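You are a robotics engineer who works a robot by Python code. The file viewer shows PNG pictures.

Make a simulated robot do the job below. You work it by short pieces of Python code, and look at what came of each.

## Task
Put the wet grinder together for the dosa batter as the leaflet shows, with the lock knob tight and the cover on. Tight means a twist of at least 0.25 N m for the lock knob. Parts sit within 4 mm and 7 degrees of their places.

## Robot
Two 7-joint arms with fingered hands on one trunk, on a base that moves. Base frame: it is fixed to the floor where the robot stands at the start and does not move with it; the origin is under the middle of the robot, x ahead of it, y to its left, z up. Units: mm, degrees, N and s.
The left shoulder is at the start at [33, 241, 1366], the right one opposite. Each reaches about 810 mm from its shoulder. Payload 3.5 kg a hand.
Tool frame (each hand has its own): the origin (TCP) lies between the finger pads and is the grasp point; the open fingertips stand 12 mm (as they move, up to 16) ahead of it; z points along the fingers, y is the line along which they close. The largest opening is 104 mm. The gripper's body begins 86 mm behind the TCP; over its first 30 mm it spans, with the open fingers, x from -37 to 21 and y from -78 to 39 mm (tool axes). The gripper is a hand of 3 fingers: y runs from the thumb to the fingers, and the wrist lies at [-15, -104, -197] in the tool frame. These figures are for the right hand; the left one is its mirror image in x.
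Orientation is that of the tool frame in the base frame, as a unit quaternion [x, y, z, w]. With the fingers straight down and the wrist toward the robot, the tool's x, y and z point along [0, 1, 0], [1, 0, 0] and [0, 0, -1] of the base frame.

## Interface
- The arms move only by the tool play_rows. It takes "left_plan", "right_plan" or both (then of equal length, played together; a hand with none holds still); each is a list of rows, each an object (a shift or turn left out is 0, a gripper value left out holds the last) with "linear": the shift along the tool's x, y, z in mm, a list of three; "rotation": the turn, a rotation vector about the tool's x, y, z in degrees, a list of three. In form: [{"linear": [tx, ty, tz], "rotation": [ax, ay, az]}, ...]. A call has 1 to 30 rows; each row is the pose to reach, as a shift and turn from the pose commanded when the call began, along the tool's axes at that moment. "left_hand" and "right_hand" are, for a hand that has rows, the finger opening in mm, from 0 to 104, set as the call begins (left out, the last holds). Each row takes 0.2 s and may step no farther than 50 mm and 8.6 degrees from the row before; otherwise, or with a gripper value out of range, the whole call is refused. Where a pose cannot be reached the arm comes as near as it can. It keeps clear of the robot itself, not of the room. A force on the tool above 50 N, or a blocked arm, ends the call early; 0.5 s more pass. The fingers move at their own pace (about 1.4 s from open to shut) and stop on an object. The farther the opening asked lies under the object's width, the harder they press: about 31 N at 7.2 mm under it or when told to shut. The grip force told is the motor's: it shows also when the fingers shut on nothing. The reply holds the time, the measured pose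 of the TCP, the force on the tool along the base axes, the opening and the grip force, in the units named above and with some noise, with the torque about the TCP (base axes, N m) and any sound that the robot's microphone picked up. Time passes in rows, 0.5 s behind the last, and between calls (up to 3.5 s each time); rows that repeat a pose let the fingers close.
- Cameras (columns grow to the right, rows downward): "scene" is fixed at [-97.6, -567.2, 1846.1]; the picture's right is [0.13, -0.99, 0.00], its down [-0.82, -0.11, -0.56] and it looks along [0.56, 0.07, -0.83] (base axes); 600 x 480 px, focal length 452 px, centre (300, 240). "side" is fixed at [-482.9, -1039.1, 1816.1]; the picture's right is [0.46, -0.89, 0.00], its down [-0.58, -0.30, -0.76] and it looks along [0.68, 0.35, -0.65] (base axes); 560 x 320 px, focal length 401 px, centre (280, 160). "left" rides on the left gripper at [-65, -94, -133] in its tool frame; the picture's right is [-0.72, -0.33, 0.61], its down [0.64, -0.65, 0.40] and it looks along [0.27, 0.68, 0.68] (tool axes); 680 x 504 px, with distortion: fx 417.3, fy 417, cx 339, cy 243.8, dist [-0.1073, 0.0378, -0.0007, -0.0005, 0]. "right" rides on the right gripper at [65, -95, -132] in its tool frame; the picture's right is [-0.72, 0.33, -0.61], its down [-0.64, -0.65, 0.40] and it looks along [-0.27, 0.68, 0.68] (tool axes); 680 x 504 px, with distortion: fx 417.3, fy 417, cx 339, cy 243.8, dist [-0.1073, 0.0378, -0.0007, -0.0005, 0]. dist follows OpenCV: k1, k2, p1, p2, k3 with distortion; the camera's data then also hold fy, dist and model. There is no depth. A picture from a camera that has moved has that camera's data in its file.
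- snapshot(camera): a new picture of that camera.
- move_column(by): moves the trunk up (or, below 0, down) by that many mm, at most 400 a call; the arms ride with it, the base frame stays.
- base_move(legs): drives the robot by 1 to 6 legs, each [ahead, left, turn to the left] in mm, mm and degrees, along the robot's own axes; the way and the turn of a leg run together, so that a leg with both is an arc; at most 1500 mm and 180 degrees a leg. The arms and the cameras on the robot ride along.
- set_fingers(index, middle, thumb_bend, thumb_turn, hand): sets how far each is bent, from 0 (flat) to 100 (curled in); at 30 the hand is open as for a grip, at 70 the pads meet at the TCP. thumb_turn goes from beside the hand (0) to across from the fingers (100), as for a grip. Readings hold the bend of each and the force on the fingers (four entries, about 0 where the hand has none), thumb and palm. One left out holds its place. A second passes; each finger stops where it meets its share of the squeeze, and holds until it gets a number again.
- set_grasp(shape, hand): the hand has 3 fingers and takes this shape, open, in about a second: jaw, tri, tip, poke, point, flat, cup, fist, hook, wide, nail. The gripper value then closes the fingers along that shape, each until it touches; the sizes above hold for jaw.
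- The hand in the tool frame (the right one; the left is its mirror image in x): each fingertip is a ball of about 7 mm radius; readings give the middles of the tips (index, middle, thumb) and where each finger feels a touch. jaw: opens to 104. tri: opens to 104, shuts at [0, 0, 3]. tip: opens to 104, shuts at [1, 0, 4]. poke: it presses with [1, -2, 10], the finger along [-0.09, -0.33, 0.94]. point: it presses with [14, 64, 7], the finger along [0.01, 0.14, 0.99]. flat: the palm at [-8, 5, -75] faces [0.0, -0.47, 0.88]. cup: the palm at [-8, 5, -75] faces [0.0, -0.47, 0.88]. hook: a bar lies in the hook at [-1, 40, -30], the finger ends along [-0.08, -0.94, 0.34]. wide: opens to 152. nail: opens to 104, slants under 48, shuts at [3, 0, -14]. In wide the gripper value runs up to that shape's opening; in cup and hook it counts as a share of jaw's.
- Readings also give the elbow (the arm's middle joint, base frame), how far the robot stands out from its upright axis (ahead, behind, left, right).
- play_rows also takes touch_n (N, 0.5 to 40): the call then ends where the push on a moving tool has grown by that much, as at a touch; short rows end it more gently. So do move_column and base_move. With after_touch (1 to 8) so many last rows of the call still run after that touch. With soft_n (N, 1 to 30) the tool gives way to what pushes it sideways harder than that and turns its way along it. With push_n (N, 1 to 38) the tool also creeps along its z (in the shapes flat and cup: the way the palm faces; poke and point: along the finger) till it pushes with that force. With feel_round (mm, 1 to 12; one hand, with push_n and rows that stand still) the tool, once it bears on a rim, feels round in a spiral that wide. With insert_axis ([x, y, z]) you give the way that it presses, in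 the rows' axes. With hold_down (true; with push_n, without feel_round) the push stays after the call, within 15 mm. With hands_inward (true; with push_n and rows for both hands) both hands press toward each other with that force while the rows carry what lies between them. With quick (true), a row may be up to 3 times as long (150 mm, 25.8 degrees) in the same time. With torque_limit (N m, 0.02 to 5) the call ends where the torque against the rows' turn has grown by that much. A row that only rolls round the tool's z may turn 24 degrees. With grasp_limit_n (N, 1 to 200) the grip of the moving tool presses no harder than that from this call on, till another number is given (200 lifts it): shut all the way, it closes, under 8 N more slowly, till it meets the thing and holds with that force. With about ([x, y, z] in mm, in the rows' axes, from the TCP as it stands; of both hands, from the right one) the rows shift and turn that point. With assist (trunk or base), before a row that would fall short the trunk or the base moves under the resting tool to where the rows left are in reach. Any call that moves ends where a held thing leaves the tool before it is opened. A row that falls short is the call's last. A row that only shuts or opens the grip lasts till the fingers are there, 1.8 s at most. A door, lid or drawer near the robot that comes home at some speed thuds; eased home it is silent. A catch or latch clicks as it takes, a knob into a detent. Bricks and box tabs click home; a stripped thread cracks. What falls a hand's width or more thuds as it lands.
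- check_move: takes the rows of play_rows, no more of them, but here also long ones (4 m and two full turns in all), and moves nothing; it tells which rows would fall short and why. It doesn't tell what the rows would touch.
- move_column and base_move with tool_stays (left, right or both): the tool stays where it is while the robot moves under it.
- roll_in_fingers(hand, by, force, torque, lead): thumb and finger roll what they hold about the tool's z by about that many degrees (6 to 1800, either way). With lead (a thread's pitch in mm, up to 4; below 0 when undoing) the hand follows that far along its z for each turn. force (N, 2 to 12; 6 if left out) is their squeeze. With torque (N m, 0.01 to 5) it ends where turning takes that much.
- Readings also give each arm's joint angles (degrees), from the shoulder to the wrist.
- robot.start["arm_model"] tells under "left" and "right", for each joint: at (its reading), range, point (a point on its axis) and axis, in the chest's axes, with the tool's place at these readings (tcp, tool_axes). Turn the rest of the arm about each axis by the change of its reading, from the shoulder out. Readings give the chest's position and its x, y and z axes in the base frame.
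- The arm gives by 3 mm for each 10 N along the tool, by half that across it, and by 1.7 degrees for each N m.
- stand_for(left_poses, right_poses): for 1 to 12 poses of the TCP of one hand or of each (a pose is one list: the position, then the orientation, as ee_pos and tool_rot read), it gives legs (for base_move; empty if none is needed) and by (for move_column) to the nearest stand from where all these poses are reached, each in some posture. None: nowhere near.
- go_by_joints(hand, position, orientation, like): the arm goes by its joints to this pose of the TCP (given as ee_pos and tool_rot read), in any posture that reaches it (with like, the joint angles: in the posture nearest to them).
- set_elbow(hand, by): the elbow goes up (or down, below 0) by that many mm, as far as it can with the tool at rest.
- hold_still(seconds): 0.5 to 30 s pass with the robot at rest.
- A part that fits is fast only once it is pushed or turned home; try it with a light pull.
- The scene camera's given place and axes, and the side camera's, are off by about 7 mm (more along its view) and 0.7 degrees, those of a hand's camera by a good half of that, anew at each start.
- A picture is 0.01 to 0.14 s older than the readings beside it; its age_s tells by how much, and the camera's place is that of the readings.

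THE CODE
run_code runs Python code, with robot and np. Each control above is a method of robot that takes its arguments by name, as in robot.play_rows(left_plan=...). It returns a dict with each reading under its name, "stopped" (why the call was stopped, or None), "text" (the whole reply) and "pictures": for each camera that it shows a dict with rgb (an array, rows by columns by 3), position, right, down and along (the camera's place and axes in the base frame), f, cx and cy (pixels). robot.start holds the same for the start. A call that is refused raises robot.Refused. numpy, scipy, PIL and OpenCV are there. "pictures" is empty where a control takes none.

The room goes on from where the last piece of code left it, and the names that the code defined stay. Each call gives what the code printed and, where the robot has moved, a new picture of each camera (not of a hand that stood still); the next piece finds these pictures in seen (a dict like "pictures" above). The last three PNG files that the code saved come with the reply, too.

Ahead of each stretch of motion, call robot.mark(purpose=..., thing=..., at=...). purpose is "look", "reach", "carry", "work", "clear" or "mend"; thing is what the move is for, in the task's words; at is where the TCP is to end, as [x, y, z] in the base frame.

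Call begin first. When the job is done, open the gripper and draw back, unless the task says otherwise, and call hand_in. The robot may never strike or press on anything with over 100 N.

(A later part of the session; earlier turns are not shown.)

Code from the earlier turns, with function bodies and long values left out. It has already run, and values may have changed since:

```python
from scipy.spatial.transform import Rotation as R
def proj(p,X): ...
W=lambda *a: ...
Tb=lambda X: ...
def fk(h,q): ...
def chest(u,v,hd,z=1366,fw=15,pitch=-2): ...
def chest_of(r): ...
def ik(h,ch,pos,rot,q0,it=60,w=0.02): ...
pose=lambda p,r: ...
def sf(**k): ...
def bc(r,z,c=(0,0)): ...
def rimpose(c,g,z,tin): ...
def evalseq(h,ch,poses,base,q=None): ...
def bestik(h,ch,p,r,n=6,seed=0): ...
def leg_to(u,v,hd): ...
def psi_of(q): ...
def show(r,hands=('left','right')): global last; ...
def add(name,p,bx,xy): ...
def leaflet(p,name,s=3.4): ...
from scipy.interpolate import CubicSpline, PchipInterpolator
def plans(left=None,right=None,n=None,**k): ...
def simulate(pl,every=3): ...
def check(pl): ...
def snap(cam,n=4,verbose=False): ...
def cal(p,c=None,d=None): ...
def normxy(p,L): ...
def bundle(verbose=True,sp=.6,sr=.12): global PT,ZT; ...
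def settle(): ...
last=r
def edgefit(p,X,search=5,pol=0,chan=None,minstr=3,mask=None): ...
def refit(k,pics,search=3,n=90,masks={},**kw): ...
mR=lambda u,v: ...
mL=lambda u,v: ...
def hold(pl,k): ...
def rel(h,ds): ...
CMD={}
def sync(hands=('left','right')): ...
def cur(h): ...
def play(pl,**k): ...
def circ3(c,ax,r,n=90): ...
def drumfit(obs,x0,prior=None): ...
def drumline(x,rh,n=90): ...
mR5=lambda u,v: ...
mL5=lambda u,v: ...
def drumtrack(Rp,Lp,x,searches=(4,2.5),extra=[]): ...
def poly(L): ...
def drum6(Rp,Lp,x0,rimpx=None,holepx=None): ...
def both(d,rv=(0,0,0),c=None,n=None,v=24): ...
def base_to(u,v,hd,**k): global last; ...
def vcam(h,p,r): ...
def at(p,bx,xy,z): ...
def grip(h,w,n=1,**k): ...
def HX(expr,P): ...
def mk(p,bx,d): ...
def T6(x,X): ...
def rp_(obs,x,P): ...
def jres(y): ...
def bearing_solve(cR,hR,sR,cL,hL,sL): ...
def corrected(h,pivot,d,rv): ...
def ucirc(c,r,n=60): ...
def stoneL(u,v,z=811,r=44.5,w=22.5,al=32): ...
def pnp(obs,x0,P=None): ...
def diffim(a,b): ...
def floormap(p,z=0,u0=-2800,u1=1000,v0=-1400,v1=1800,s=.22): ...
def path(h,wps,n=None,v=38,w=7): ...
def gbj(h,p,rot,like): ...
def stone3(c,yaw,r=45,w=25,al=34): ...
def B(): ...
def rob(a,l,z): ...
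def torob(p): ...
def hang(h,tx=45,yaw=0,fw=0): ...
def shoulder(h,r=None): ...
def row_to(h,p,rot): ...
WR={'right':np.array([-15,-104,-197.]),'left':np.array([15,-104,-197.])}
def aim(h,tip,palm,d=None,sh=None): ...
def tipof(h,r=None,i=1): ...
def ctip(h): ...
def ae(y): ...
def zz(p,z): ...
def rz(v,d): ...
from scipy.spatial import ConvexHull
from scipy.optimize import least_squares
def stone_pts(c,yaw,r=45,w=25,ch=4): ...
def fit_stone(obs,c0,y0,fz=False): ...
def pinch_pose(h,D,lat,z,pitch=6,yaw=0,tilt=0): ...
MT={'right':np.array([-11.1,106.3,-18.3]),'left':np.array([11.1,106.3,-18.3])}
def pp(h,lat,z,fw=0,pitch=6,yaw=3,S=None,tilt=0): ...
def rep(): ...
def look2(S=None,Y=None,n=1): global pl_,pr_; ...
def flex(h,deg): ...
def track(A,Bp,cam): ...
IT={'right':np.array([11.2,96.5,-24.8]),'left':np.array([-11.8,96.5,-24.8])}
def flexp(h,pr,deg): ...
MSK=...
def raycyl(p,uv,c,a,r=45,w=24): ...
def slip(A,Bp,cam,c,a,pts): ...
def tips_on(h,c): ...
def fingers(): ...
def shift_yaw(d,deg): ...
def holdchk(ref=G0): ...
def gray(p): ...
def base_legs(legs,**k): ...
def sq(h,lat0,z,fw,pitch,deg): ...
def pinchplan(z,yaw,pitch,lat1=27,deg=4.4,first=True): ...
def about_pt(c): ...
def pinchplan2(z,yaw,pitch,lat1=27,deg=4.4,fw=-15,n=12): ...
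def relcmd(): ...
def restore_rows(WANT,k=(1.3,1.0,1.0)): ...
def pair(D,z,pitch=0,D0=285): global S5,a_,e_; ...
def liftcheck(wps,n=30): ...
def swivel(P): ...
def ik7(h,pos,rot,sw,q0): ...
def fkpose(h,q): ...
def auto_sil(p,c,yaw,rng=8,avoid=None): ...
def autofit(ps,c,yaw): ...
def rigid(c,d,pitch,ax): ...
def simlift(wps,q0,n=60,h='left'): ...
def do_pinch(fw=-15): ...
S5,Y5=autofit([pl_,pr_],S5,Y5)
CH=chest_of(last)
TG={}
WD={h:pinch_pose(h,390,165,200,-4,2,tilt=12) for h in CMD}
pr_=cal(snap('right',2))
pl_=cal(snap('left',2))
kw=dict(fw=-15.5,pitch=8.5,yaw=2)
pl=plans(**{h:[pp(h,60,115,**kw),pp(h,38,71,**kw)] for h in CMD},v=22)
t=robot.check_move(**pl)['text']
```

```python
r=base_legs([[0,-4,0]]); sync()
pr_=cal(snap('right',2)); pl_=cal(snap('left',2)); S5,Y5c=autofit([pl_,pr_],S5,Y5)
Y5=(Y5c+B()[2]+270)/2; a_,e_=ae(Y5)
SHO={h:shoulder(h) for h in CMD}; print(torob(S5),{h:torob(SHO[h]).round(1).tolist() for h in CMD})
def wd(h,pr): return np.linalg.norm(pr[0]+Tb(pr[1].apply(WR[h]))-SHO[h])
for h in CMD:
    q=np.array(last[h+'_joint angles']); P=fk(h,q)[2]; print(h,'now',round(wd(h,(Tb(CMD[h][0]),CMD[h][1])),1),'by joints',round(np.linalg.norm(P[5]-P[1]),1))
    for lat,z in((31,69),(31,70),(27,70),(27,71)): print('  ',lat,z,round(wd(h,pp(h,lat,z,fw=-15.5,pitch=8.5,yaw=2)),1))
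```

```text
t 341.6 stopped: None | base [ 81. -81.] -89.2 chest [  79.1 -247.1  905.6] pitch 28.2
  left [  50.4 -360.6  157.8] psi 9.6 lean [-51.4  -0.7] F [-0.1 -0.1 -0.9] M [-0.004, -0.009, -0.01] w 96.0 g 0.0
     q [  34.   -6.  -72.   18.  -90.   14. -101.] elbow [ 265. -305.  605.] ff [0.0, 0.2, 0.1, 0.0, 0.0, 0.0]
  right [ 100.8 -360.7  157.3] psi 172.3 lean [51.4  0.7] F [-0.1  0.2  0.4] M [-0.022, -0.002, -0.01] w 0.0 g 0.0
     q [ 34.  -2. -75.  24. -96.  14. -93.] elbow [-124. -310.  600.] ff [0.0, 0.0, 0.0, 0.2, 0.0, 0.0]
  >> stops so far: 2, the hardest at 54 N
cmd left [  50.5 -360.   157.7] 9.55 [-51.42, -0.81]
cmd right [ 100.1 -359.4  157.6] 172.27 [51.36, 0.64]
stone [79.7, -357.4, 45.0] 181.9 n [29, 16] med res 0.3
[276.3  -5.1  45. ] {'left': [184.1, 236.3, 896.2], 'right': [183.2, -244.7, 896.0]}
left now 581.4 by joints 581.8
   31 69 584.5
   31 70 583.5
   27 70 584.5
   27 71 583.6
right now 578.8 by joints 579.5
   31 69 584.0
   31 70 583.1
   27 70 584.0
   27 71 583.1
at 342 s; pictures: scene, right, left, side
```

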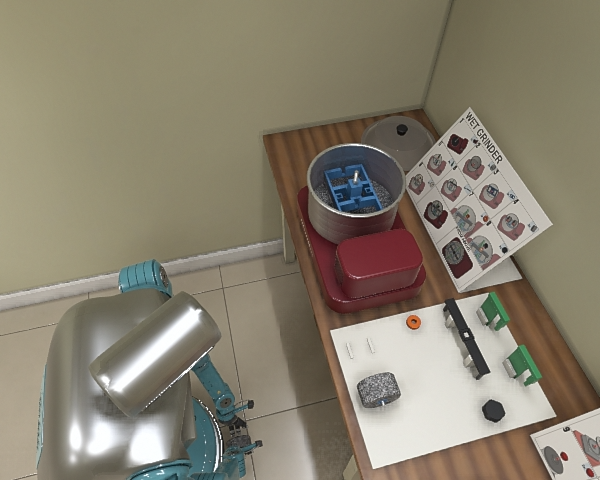

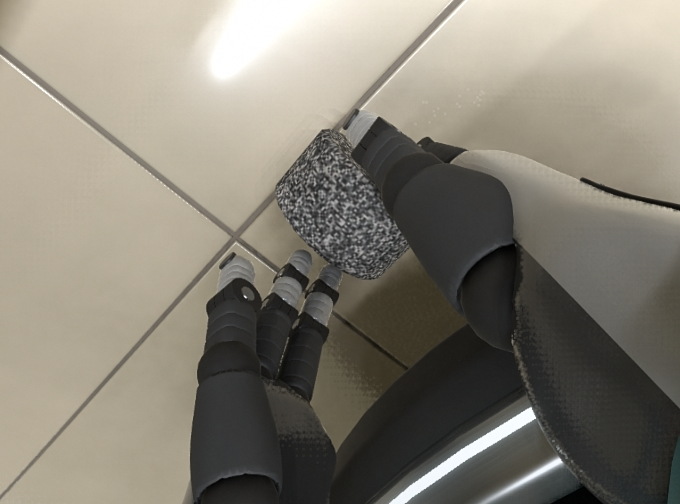

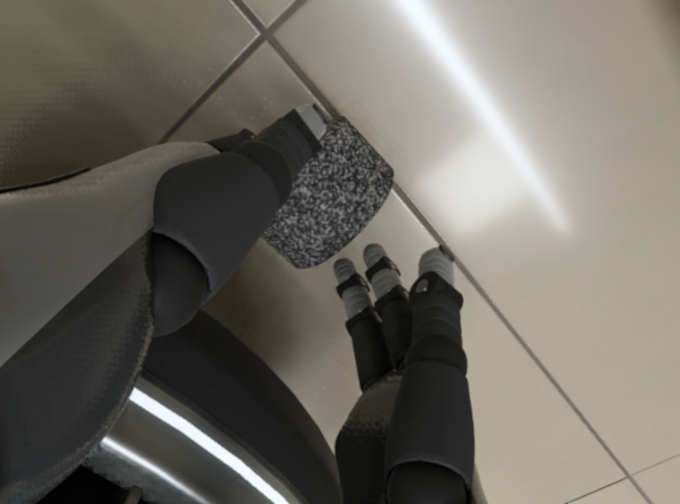

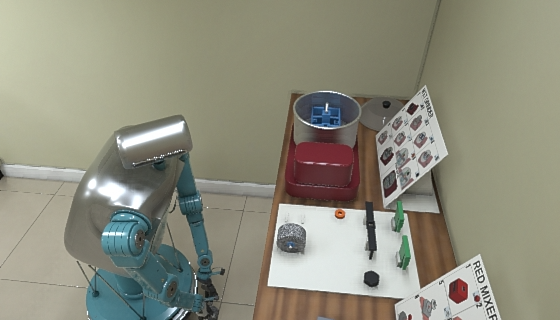

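```python
print(MT,IT,WR,SHO)
show(last); rep()
```

```text
{'right': array([-11.1, 106.3, -18.3]), 'left': array([ 11.1, 106.3, -18.3])} {'right': array([ 11.2,  96.5, -24.8]), 'left': array([-11.8,  96.5, -24.8])} {'right': array([ -15., -104., -197.]), 'left': array([  15., -104., -197.])} {'left': array([ 319.8, -261.8,  896.2]), 'right': array([-161.2, -267.6,  896. ])}
t 341.6 stopped: None | base [ 81. -81.] -89.2 chest [  79.1 -247.1  905.6] pitch 28.2
  left [  50.4 -360.6  157.8] psi 9.6 lean [-51.4  -0.7] F [-0.1 -0.1 -0.9] M [-0.004, -0.009, -0.01] w 96.0 g 0.0
     q [  34.   -6.  -72.   18.  -90.   14. -101.] elbow [ 265. -305.  605.] ff [0.0, 0.2, 0.1, 0.0, 0.0, 0.0]
  right [ 100.8 -360.7  157.3] psi 172.3 lean [51.4  0.7] F [-0.1  0.2  0.4] M [-0.022, -0.002, -0.01] w 0.0 g 0.0
     q [ 34.  -2. -75.  24. -96.  14. -93.] elbow [-124. -310.  600.] ff [0.0, 0.0, 0.0, 0.2, 0.0, 0.0]
  >> stops so far: 2, the hardest at 54 N
left mid a,fw,z -33.9 -15.6 72.5 idx -35.0 8.5 80.9 [[-11.9, 96.8, -23.9], [11.6, 105.4, -19.0]] [0.0, 0.0, 70.0, 0.0] F a,fw,z [0.1, 0.1, -0.9]
right mid a,fw,z 43.1 -14.3 72.6 idx 43.8 8.2 81.3 [[11.4, 96.3, -24.3], [-10.6, 105.4, -20.1]] [0.0, 0.0, 32.0, 0.0] F a,fw,z [0.1, -0.2, 0.4]
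[]
at 342 s; pictures: none, as the robot has not moved
```

```python
look2()
print(last['text'])
```

```text
clock: 341.6
left_ee_pos: [179.6, -316.7, 157.8]
left_tool_rot: [0.448, 0.721, -0.429, -0.309]
left_wrist_force: [-0.1, -0.1, -0.9]
left_wrist_torque: [0.0, -0.01, -0.01]
left_gripper_width: 96.0
left_grasp_force: 0.0
left_shape: flat
left_bend: [0.0, 0.0, 70.0, 0.0]
left_finger forces: [0.0, 0.2, 0.1, 0.0, 0.0, 0.0]
left_fingertips: [[-11.9, 96.8, -23.9], [11.6, 105.4, -19.0], [-39.6, 57.0, -47.1]]
left_joint angles: [34.3, -5.6, -71.5, 18.2, -90.3, 13.9, -101.4]
left_elbow: [358.6, -186.5, 604.8]
right_ee_pos: [226.5, -298.3, 157.3]
right_tool_rot: [0.69, -0.496, 0.279, -0.448]
right_wrist_force: [-0.2, 0.1, 0.4]
right_wrist_torque: [-0.02, -0.01, -0.01]
right_gripper_width: 0.0
right_grasp_force: 0.0
right_shape: flat
right_bend: [0.0, 0.0, 32.0, 0.0]
right_finger forces: [0.0, 0.0, 0.0, 0.2, 0.0, 0.0]
right_fingertips: [[11.4, 96.3, -24.3], [-10.6, 105.4, -20.1], [41.0, 56.7, -46.1]]
right_joint angles: [34.1, -2.1, -74.8, 23.6, -95.6, 13.7, -92.7]
right_elbow: [-0.8, -333.8, 600.2]
trunk travel left (down, up): [0.0, 754.0]
robot x, y, heading: [105.1, -45.5, -67.6]
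stands out: [374.0, 240.0, 298.0, 297.0]
chest position: [164.5, -200.6, 905.6]
chest axes: [[0.3345, -0.8151, -0.473], [0.9252, 0.3794, 0.0004], [0.1791, -0.4378, 0.881]]
stops so far: 2, the hardest at 54 N
at 342 s; pictures: a.png
```

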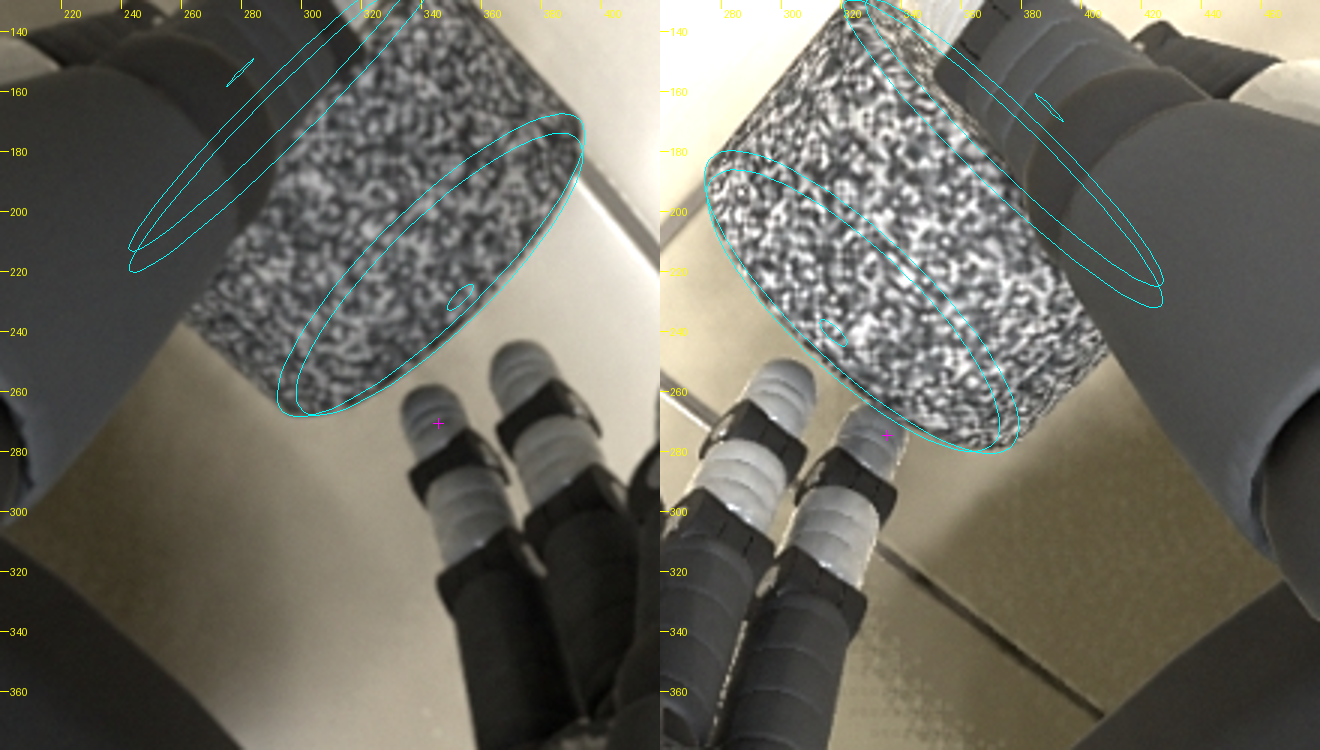

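```python
for z in (69.5,70,70.5,71):
  for pt in (8,8.5,9):
    pl=pinchplan2(z,2,pt,27,4.6,-15.5,12)
    t=robot.check_move(**pl)['text']
    kw=dict(fw=-15.5,pitch=pt,yaw=2)
    print(z,pt,[[round(wd(h,p),1) for p in (pp(h,31,z-.5,**kw),pp(h,27,z+.5,**kw),flexp(h,pp(h,27,z+1,fw=-14.5,pitch=pt,yaw=2),4.6))] for h in CMD],t.split('\n')[0][:150])
print([wd(h,(Tb(CMD[h][0]),CMD[h][1])) for h in CMD])
```

```text
69.5 8 [[np.float64(584.1), np.float64(584.1), np.float64(583.8)], [np.float64(583.6), np.float64(583.6), np.float64(583.3)]] every row is in reach
69.5 8.5 [[np.float64(584.5), np.float64(584.5), np.float64(584.2)], [np.float64(584.0), np.float64(584.0), np.float64(583.7)]] right hand would fall short: row 8 (row 8: the arm is stretched; short by 3.0 mm and 1.0 degrees; no clear posture reaches the last pose from here; wi
69.5 9 [[np.float64(585.0), np.float64(585.0), np.float64(584.7)], [np.float64(584.5), np.float64(584.5), np.float64(584.2)]] left hand would fall short: row 3, 4, 5, 6, 7 (row 3: the arm is stretched; short by 4.0 mm and 0.0 degrees; no clear posture reaches the last pose fr
70 8 [[np.float64(583.6), np.float64(583.6), np.float64(583.3)], [np.float64(583.1), np.float64(583.1), np.float64(582.8)]] every row is in reach
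70 8.5 [[np.float64(584.0), np.float64(584.1), np.float64(583.7)], [np.float64(583.5), np.float64(583.5), np.float64(583.2)]] every row is in reach
70 9 [[np.float64(584.5), np.float64(584.5), np.float64(584.2)], [np.float64(584.0), np.float64(584.0), np.float64(583.7)]] left hand would fall short: row 6 (row 6: the arm is stretched; short by 3.0 mm and 0.0 degrees; no clear posture reaches the last pose from here; wit
70.5 8 [[np.float64(583.1), np.float64(583.1), np.float64(582.8)], [np.float64(582.6), np.float64(582.6), np.float64(582.3)]] every row is in reach
70.5 8.5 [[np.float64(583.5), np.float64(583.6), np.float64(583.3)], [np.float64(583.1), np.float64(583.1), np.float64(582.7)]] every row is in reach
70.5 9 [[np.float64(584.0), np.float64(584.0), np.float64(583.7)], [np.float64(583.5), np.float64(583.5), np.float64(583.2)]] every row is in reach
71 8 [[np.float64(582.6), np.float64(582.7), np.float64(582.3)], [np.float64(582.1), np.float64(582.2), np.float64(581.8)]] every row is in reach
71 8.5 [[np.float64(583.1), np.float64(583.1), np.float64(582.8)], [np.float64(582.6), np.float64(582.6), np.float64(582.3)]] every row is in reach
71 9 [[np.float64(583.5), np.float64(583.6), np.float64(583.2)], [np.float64(583.0), np.float64(583.1), np.float64(582.7)]] every row is in reach
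[np.float64(581.3900974798469), np.float64(578.7538073351269)]
at 342 s; pictures: scene, side
```

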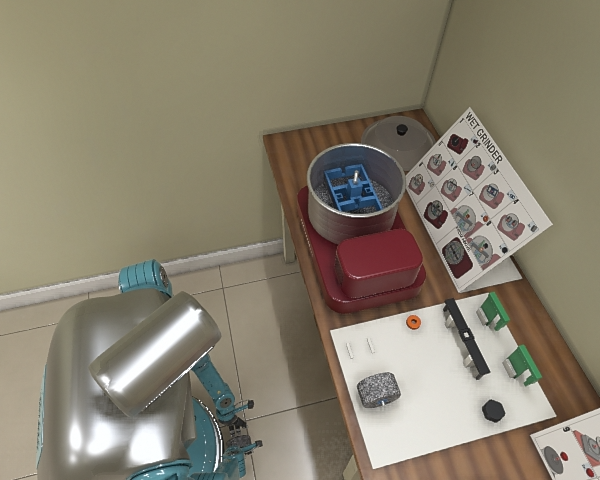

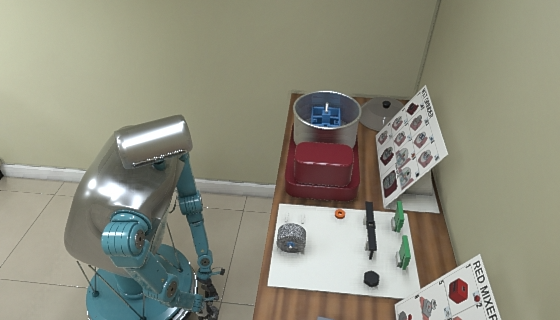

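```python
z=70.5; kw=dict(fw=-15.5,pitch=8.3,yaw=2)
def seq(h):
    s=1 if h=='left' else -1
    lat0=-s*(ctip(h)-S5)@a_; z0=ctip(h)[2]
    P=[]
    p1=pp(h,33,z,**kw); p0=(Tb(CMD[h][0]),CMD[h][1])
    for f in (.35,.75,1):
        P.append((p0[0]+f*(p1[0]-p0[0]),p0[1]*R.from_rotvec((p0[1].inv()*p1[1]).as_rotvec()*f)))
    P+= [pp(h,30,z,**kw),pp(h,27,z+.5,**kw)]
    for f in (.2,.4,.6,.8,1):
        P.append(flexp(h,pp(h,27,z+.5+.5*f,fw=-15.5+f,pitch=8.3,yaw=2),4.6*f))
    return P
pl={h+'_plan':[row_to(h,*p) for p in seq(h)] for h in CMD}
t=robot.check_move(**pl)['text']; print(t.split('\n')[0])
if t.startswith('every'):
    robot.mark(purpose='mend',thing='roller stone that fell on the floor',at=W(S5).tolist())
    r=play(hold(pl,3)); rep()
```

```text
every row is in reach
t 344.7 stopped: None | base [ 81.3 -81. ] -89.2 chest [  79.8 -247.4  907.1] pitch 28.2
  left [  43.5 -363.4  161.6] psi 9.6 lean [-52.1  -0.8] F [16.1 -0.  -2.3] M [0.004, -1.239, -0.13] w 0.2 g 0.0
     q [  35.  -11.  -60.    8.  -79.   16. -125.] elbow [ 242. -311.  609.] ff [8.5, 7.7, 0.0, 0.1, 0.0, 0.0]
  right [ 116.2 -359.5  160.7] psi 171.3 lean [51.9  0.6] F [-18.6   0.9  -2.2] M [0.025, 1.313, 0.11] w 0.0 g 0.0
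     q [  35.  -10.  -61.    9.  -81.   16. -122.] elbow [ -83. -314.  605.] ff [7.7, 9.7, 0.0, 0.0, 0.0, 0.0]
  >> left joints allow a turn about the tool's z of: [0.0, 0.0]
  >> right joints allow a turn about the tool's z of: [0.0, 0.0]
  >> stops so far: 2, the hardest at 54 N
left mid a,fw,z -29.4 -11.0 73.1 idx -28.6 11.4 83.4 [[-11.9, 97.5, -26.7], [9.8, 108.6, -23.0]] [0.0, 0.0, 70.0, 0.0] F a,fw,z [-16.1, 0.4, -2.3]
right mid a,fw,z 27.7 -16.2 72.3 idx 30.0 8.0 82.9 [[12.5, 97.9, -27.4], [-11.0, 108.3, -21.1]] [0.0, 0.0, 32.0, 0.0] F a,fw,z [18.5, -1.3, -2.2]
['left_touch: [[-12.0, 96.4, -22.7], [10.8, 107.6, -19.2], -]', 'right_touch: [[11.8, 95.9, -22.6], [-10.6, 106.8, -18.1], -]']
at 345 s; pictures: scene, right, left, side
```

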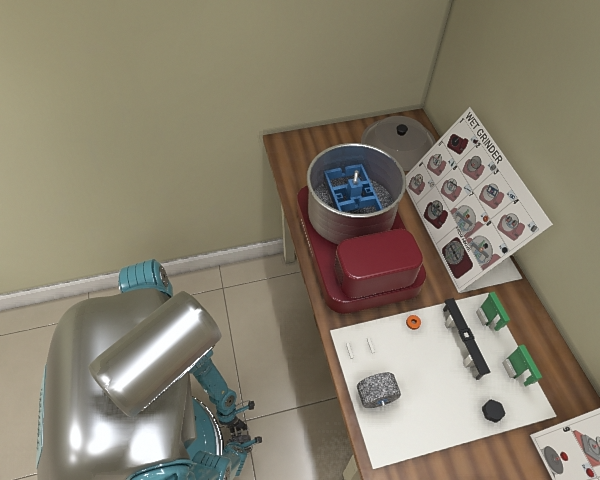

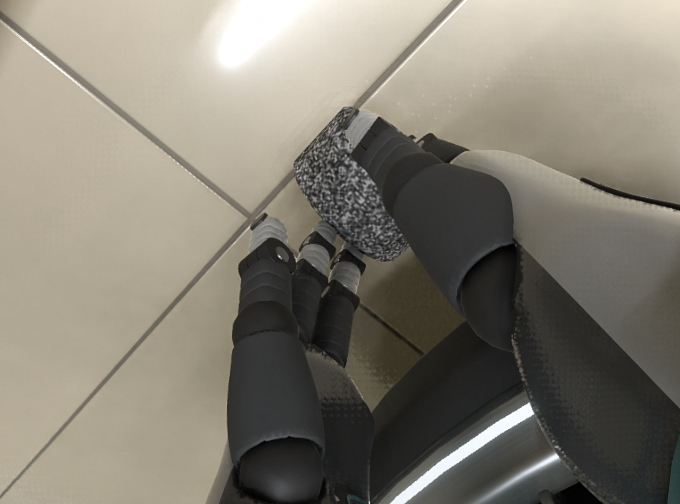

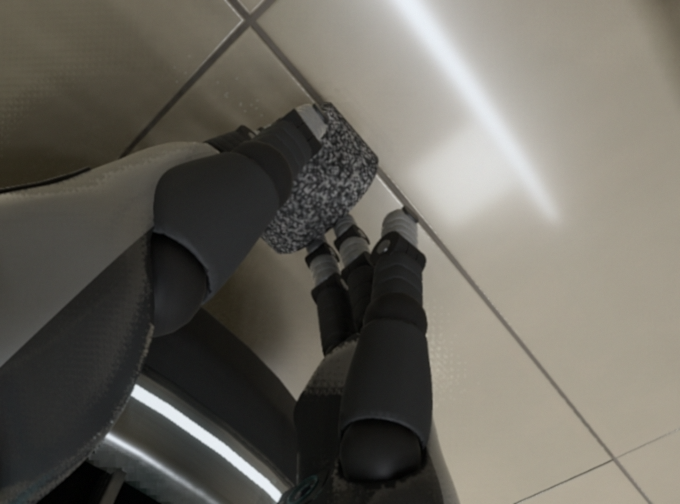

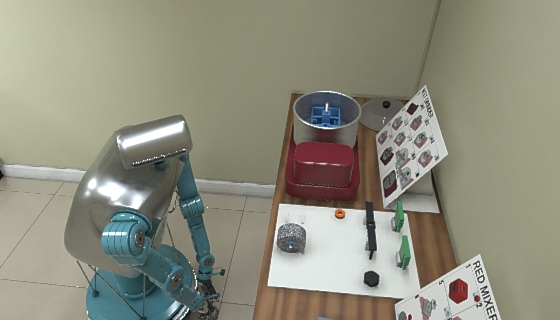

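```python
def rig2(P,c,d,pitch):
    Rv=R.from_rotvec(W(-a_*pitch),degrees=True)
    return {h:(c+Tb(Rv.apply(W(P[h][0]-c)))+np.array(d,float),Rv*P[h][1]) for h in P}
P0={h:(Tb(CMD[h][0]),CMD[h][1]) for h in CMD}
P1={h:flexp(h,P0[h],.5) for h in CMD}
Z=np.array([0,0,1.])
Q=[P1,rig2(P1,S5,-.5*e_+2*Z,.2),rig2(P1,S5,-1*e_+5*Z,.5),rig2(P1,S5,-2*e_+9*Z,1),rig2(P1,S5,-3*e_+12*Z,3),rig2(P1,S5,-4*e_+15*Z,5),rig2(P1,S5,-5*e_+18*Z,7),rig2(P1,S5,-6*e_+20*Z,9)]
print([[round(wd(h,q[h]),1) for q in Q] for h in CMD])
pl={h+'_plan':[row_to(h,*q[h]) for q in Q] for h in CMD}
t=robot.check_move(**pl)['text']; print(t.split('\n')[0])
if t.startswith('every'):
    r=play(hold(pl,2)); rep(); look2(S5-6*e_+20*Z)
```

```text
[[np.float64(583.1), np.float64(581.4), np.float64(578.8), np.float64(575.6), np.float64(574.9), np.float64(574.8), np.float64(575.2), np.float64(577.2)], [np.float64(582.6), np.float64(580.9), np.float64(578.3), np.float64(575.1), np.float64(574.5), np.float64(574.4), np.float64(574.9), np.float64(576.9)]]
every row is in reach
t 346.9 stopped: None | base [ 81.3 -81. ] -89.2 chest [  79.9 -247.5  906.9] pitch 28.3
  left [  47.4 -391.1  176.5] psi 26.3 lean [-52.    3.1] F [22.3 -0.2 -4.1] M [-0.162, -1.549, -0.48] w 96.1 g 0.1
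     q [ 42.  -2. -83.  25. -88.  25. -85.] elbow [ 280. -338.  604.] ff [10.3, 12.1, 0.0, 0.1, 0.0, 0.0]
  right [ 114.7 -390.3  176.5] psi 154.5 lean [51.9  4.7] F [-22.3   0.7  -3.7] M [-0.069, 1.565, 0.39] w 0.0 g 0.0
     q [ 42.  -2. -82.  24. -89.  26. -85.] elbow [-121. -339.  608.] ff [10.3, 11.8, 0.0, 0.0, 0.0, 0.0]
  >> left joints allow a turn about the tool's z of: [20.0, 0.0]
  >> right joints allow a turn about the tool's z of: [0.0, -20.0]
  >> stops so far: 2, the hardest at 54 N
left mid a,fw,z -29.8 3.4 92.5 idx -29.4 27.6 99.3 [[-11.8, 95.7, -24.1], [10.4, 106.7, -19.8]] [1.0, 0.0, 70.0, 0.0] F a,fw,z [-22.3, 0.7, -4.1]
right mid a,fw,z 27.3 2.8 93.9 idx 28.6 26.3 99.4 [[11.6, 96.0, -24.5], [-10.1, 105.2, -19.6]] [0.0, 0.0, 32.0, 0.0] F a,fw,z [22.3, -1.2, -3.7]
['left_touch: [[-10.6, 93.0, -20.6], [10.6, 106.0, -16.9], -]', 'right_touch: [[11.3, 94.3, -20.9], [-10.0, 105.1, -16.3], -]']
at 347 s; pictures: scene, right, left, side, a.png
```

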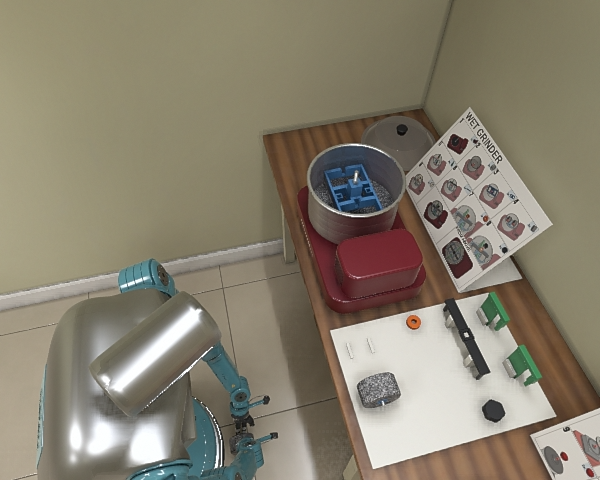

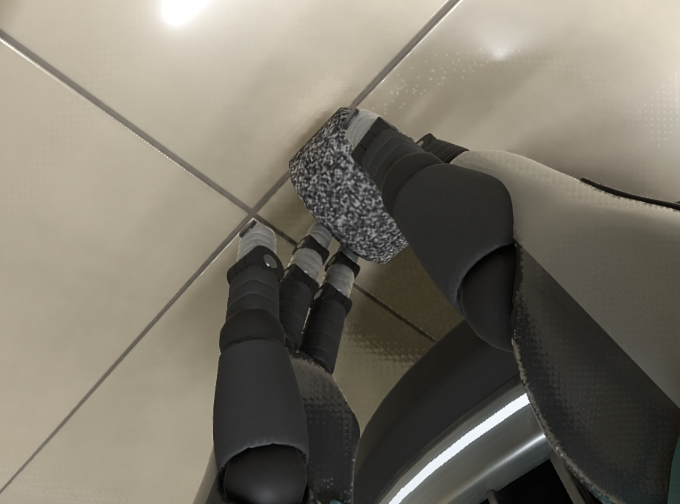

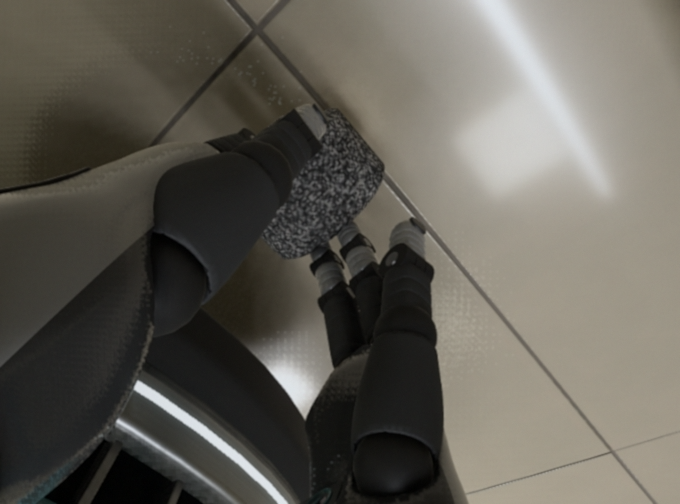

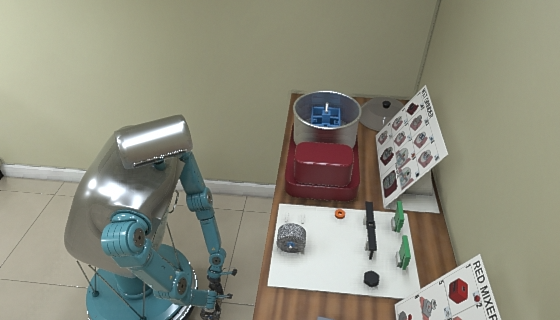

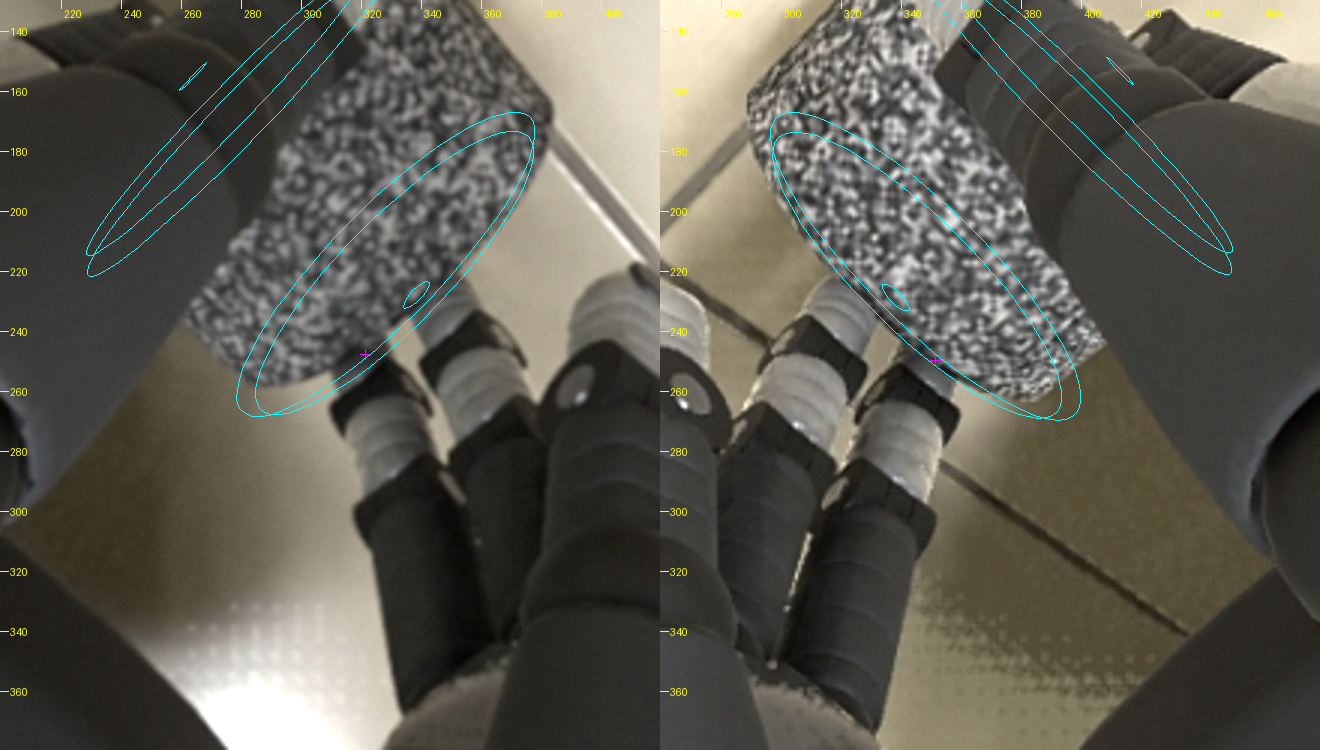

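```python
G0={c:cal(snap(c,2)) for c in ('left','right')}
def autofit3(ps,c,yaw):
    for rng in (12,8,5):
        obs=[(p,auto_sil(p,c,yaw,rng)) for p in ps]; obs=[o for o in obs if len(o[1])>3]
        def res(x):
            out=[]
            for p,pts in obs:
                H=ConvexHull(proj(p,W(stone_pts(np.array(x[:3]),x[3])))).equations; out+=list((np.array(pts)@H[:,:2].T+H[:,2]).max(1))
            return out+[(x[2]-65)*.3,(x[3]-Y5)*.5]
        s=least_squares(res,[*c,yaw],diff_step=1e-4,loss='soft_l1',f_scale=1); c=s.x[:3]; yaw=s.x[3]
    print('stone',c.round(1).tolist(),round(yaw,1),'n',[len(o[1]) for o in obs],'med res',np.median(np.abs(s.fun)).round(2)); return c,yaw
c0,y0=autofit3(list(G0.values()),S5-12*e_+20*Z,Y5)
A0,E0=ae(y0)
look2(c0,y0)
print(MSK)
print(torob(c0), B())
for h in CMD: print(h,ctip(h)-c0)
```

```text
stone [83.0, -369.9, 54.8] 172.0 n [18, 13] med res 0.95
{'right': array([[293, 165],
       [335, 117],
       [350, 160],
       [385, 220],
       [395, 245],
       [378, 256],
       [340, 230],
       [305, 195]]), 'left': array([[382, 162],
       [340, 112],
       [322, 145],
       [295, 195],
       [272, 235],
       [292, 251],
       [335, 225],
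       [368, 190]])}
[288.9  -2.3  54.8] (np.float64(81.28558692073733), np.float64(-81.01218031229168), -89.19999999999999)
left [ 0.1 15.7 45.6]
right [-6.9 15.5 45.7]
at 347 s; pictures: a.png
```

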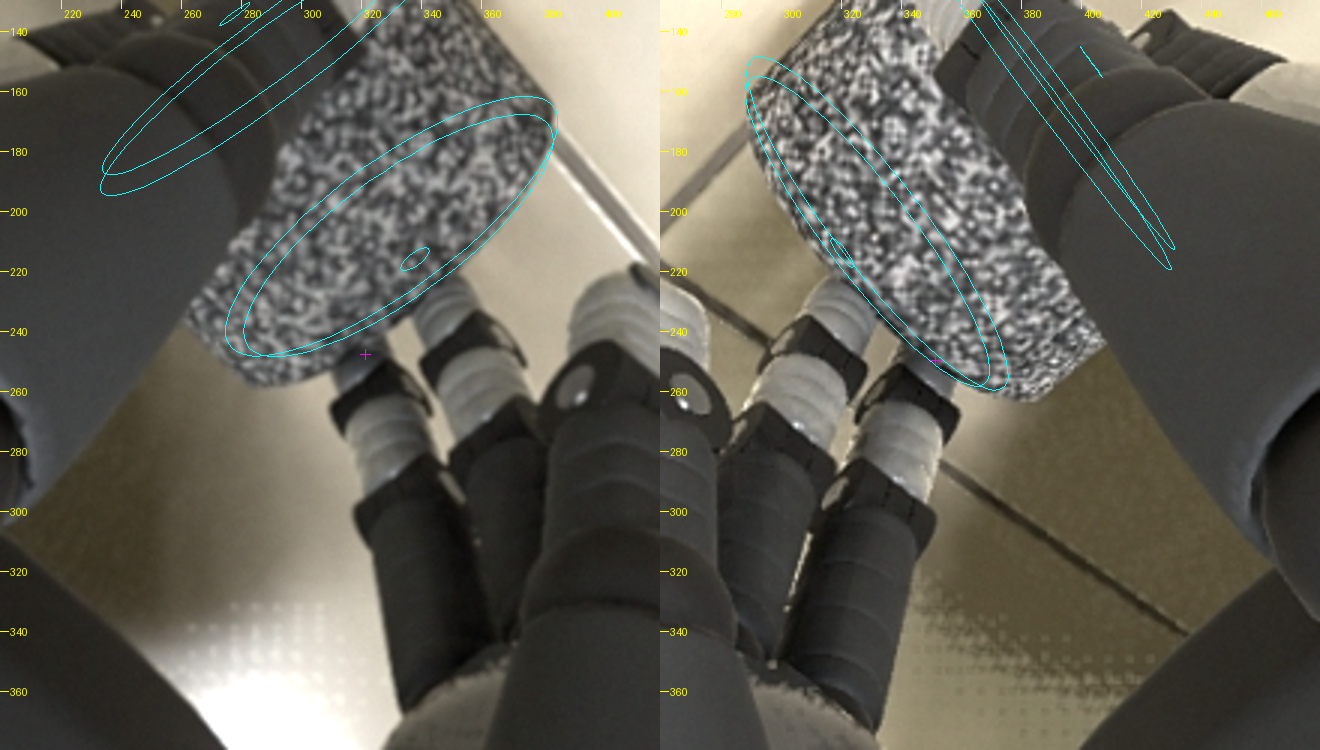

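```python
c0=np.array([80.5,-369.5,65.]); A0,E0=ae(Y5); look2(c0,Y5)
PH={h:(Tb(CMD[h][0]),CMD[h][1]) for h in CMD}   # commanded poses with the stone at c0, pitch 9
def pairat(v,z,pitch,u=None):
    u=c0[0]+(v-c0[1])*(-np.tan(np.radians(1.0))) if u is None else u
    return rig2(PH,c0,np.array([u,v,z])-c0,pitch-9)
V0=c0[1]+289
WP=np.array([(289,65,9),(305,130,9),(330,280,9),(345,500,9),(400,720,9),(470,835,9),(570,838,6),(660,830,3)],float)
s_=np.r_[0,np.cumsum(np.linalg.norm(np.diff(WP[:,:2],axis=0),axis=1))]; LP=PchipInterpolator(s_,WP); print(s_)
def liftrows(s0,s1,n):
    t=(np.arange(n)+.5); vel=np.minimum(1,np.minimum(t,n-t)/2.5); ss=s0+(s1-s0)*np.cumsum(vel)/vel.sum()
    Q=[pairat(V0-D,z,p) for D,z,p in LP(ss)]
    return {h+'_plan':[row_to(h,*q[h]) for q in Q] for h in CMD}
t=robot.check_move(**liftrows(0,s_[-1],30))['text']; print([l[:260] for l in t.split('\n') if 'fingertips' not in l])
print(pairat(V0-660,830,3))
```

```text
[  0.   66.9 219.  439.5 666.3 800.9 901.  991.3]
['every row is in reach']
{'left': (array([  34.8, -745.5,  954.2]), Rotation.from_matrix(array([[-0.4,  0.3, -0.9],
                            [ 0.9,  0.2, -0.3],
                            [ 0.1, -0.9, -0.4]]))), 'right': (array([ 137.9, -744.3,  954.1]), Rotation.from_matrix(array([[ 0.4, -0.4,  0.9],
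                            [-0.9, -0. ,  0.4],
                            [-0.1, -0.9, -0.4]])))}
at 347 s; pictures: scene, side, a.png
```

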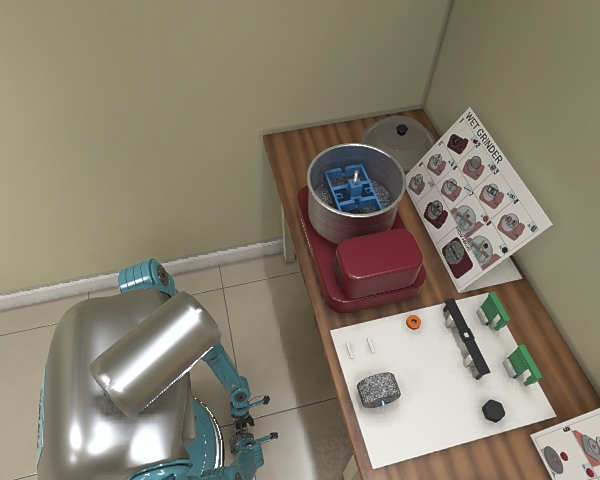

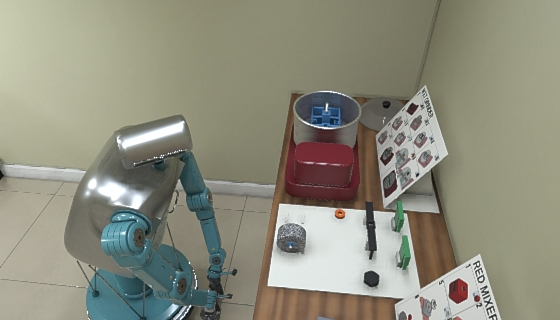

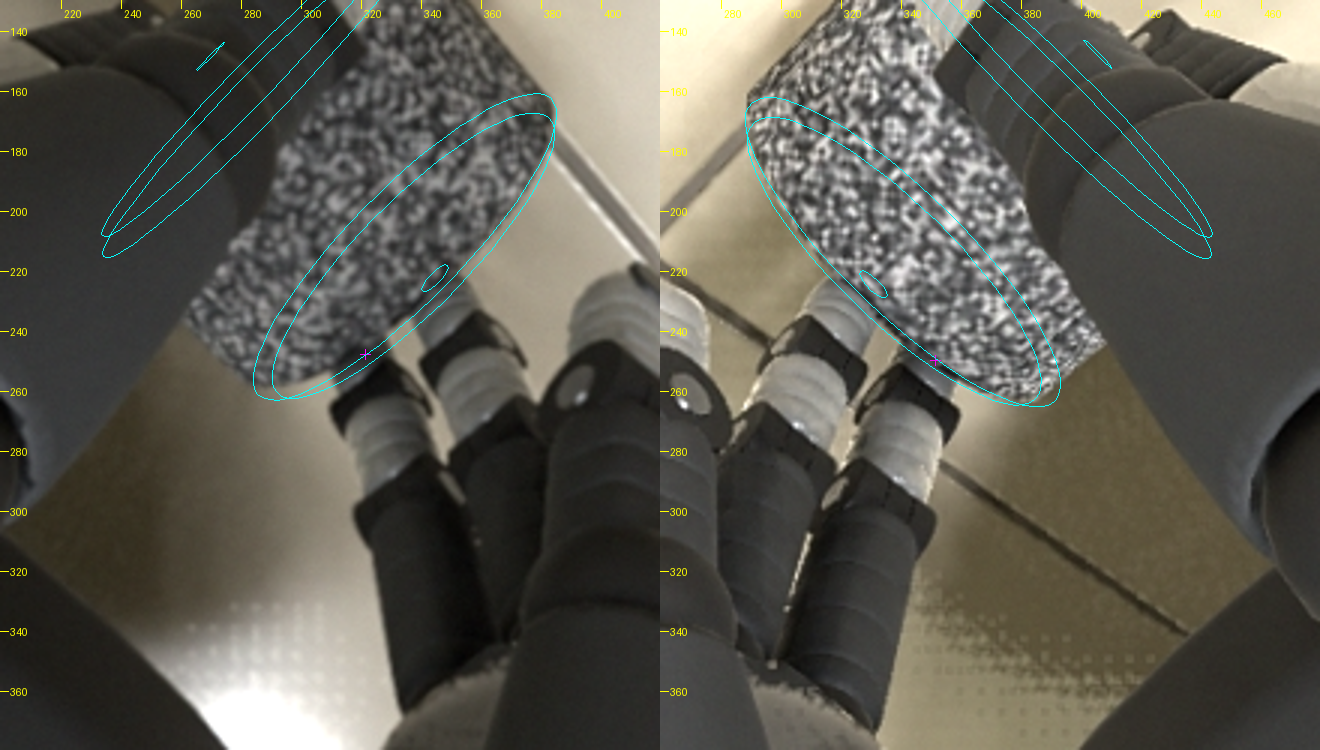

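```python
def pairat(v,z,pitch,u=None):
    u=c0[0] if u is None else u
    return rig2(PH,c0,np.array([u,v,z])-c0,pitch-9)
robot.mark(purpose='mend',thing='roller stone, from the floor back to its chocks',at=W([80,-741,950]).tolist())
def stage(s0,s1,n):
    pl=liftrows(s0,s1,n); t=robot.check_move(**pl)['text']; print(t.split('\n')[0][:200])
    if t.startswith('every'):
        r=play(pl); holdchk(G0); print(LP(s1))
stage(0,90,7)
```

```text
every row is in reach
t 348.7 stopped: None | base [ 81.3 -81. ] -89.2 chest [  79.9 -247.6  906.9] pitch 28.3
  left [  47.7 -410.9  267.1] psi 26.3 lean [-51.8   3.2] F [21.4 -0.6 -4.4] M [-0.075, -1.519, -0.48] w 96.1 g 0.0
     q [  54.   18.  -99.   72. -124.   31.  -25.] elbow [ 385. -386.  631.] ff [9.0, 13.0, 0.0, 0.0, 0.0, 0.0]
  right [ 115.5 -408.4  265.3] psi 154.9 lean [51.7  4.8] F [-20.8  -0.1  -5.1] M [-0.063, 1.498, 0.43] w 96.1 g 0.1
     q [  51.   18.  -94.   72. -124.   33.  -28.] elbow [-226. -382.  620.] ff [8.9, 12.8, 0.1, 0.1, 0.0, 0.1]
  >> left joints allow a turn about the tool's z of: [30.0, -30.0]
  >> right joints allow a turn about the tool's z of: [30.0, -30.0]
  >> stops so far: 2, the hardest at 54 N
left (287, np.float64(0.02), 'rot', [0.05, 0.29, 0.71], 'at tips (a,fw,z)', [[0.57, 0.3, 0.03], [0.34, 0.29, 0.05]])
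right (247, np.float64(0.03), 'rot', [-0.35, 1.19, 0.59], 'at tips (a,fw,z)', [[-0.29, -0.48, 0.08], [-0.3, -0.41, -0.06]])
{'left': [9.0, 13.0], 'right': [8.9, 12.8]} {'left': [21.4, -0.6, -4.4], 'right': [-20.8, -0.1, -5.1]}
[309.6 152.6   9. ]
at 349 s; pictures: scene, right, left, side
```

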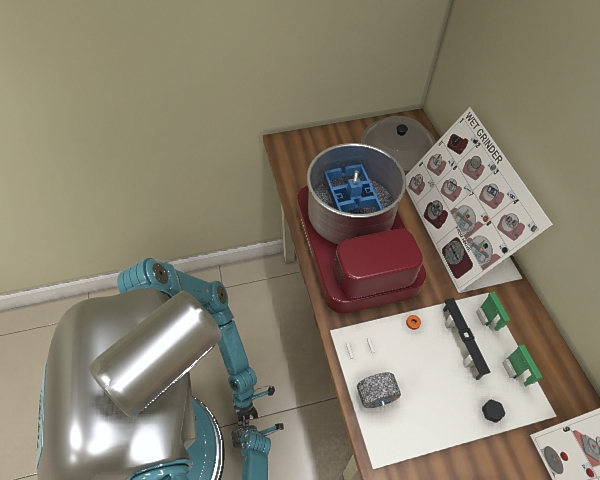

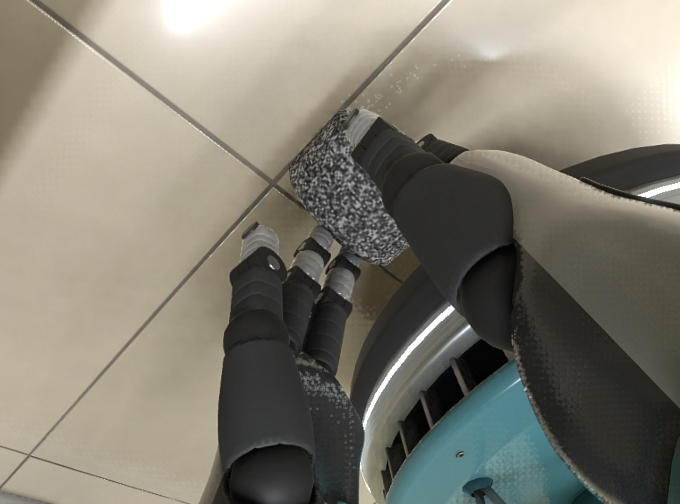

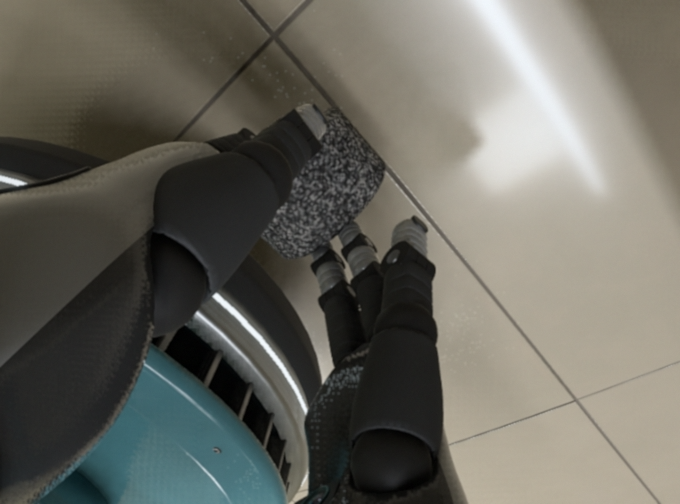

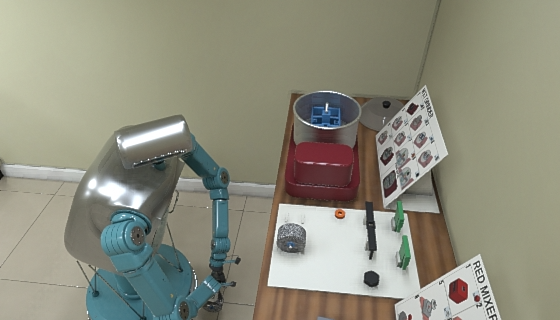

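```python
stage(90,340,14)
```

```text
every row is in reach
t 352.0 stopped: None | base [ 81.3 -81. ] -89.2 chest [  79.9 -247.5  907.1] pitch 28.2
  left [  45.  -438.4  516.1] psi 26.0 lean [-51.5   3.1] F [27.6 -0.7 -4.7] M [-0.123, -1.941, -0.61] w 0.0 g 0.1
     q [  70.   31.  -87.  126. -127.   68.    5.] elbow [ 453. -439.  693.] ff [11.5, 16.3, 0.1, 0.0, 0.0, 0.0]
  right [ 117.9 -435.6  516.5] psi 155.1 lean [51.4  5. ] F [-28.    0.3  -4.1] M [-0.077, 1.924, 0.55] w 96.1 g 0.1
     q [  66.   31.  -84.  126. -126.   70.    2.] elbow [-289. -440.  686.] ff [10.7, 17.0, 0.0, 0.0, 0.0, 0.1]
  >> left joints allow a turn about the tool's z of: [30.0, -150.0]
  >> right joints allow a turn about the tool's z of: [150.0, -30.0]
  >> stops so far: 2, the hardest at 54 N
left (287, np.float64(0.03), 'rot', [-0.25, -0.99, 0.33], 'at tips (a,fw,z)', [[-1.31, 0.71, -1.02], [-1.63, 0.76, -1.12]])
right (247, np.float64(0.03), 'rot', [-0.4, 1.16, 0.24], 'at tips (a,fw,z)', [[1.93, -0.47, -0.89], [2.06, -0.39, -1.05]])
{'left': [11.5, 16.3], 'right': [10.7, 17.0]} {'left': [27.6, -0.7, -4.7], 'right': [-28.0, 0.3, -4.1]}
[337.9 401.    9. ]
at 352 s; pictures: scene, right, left, side
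```

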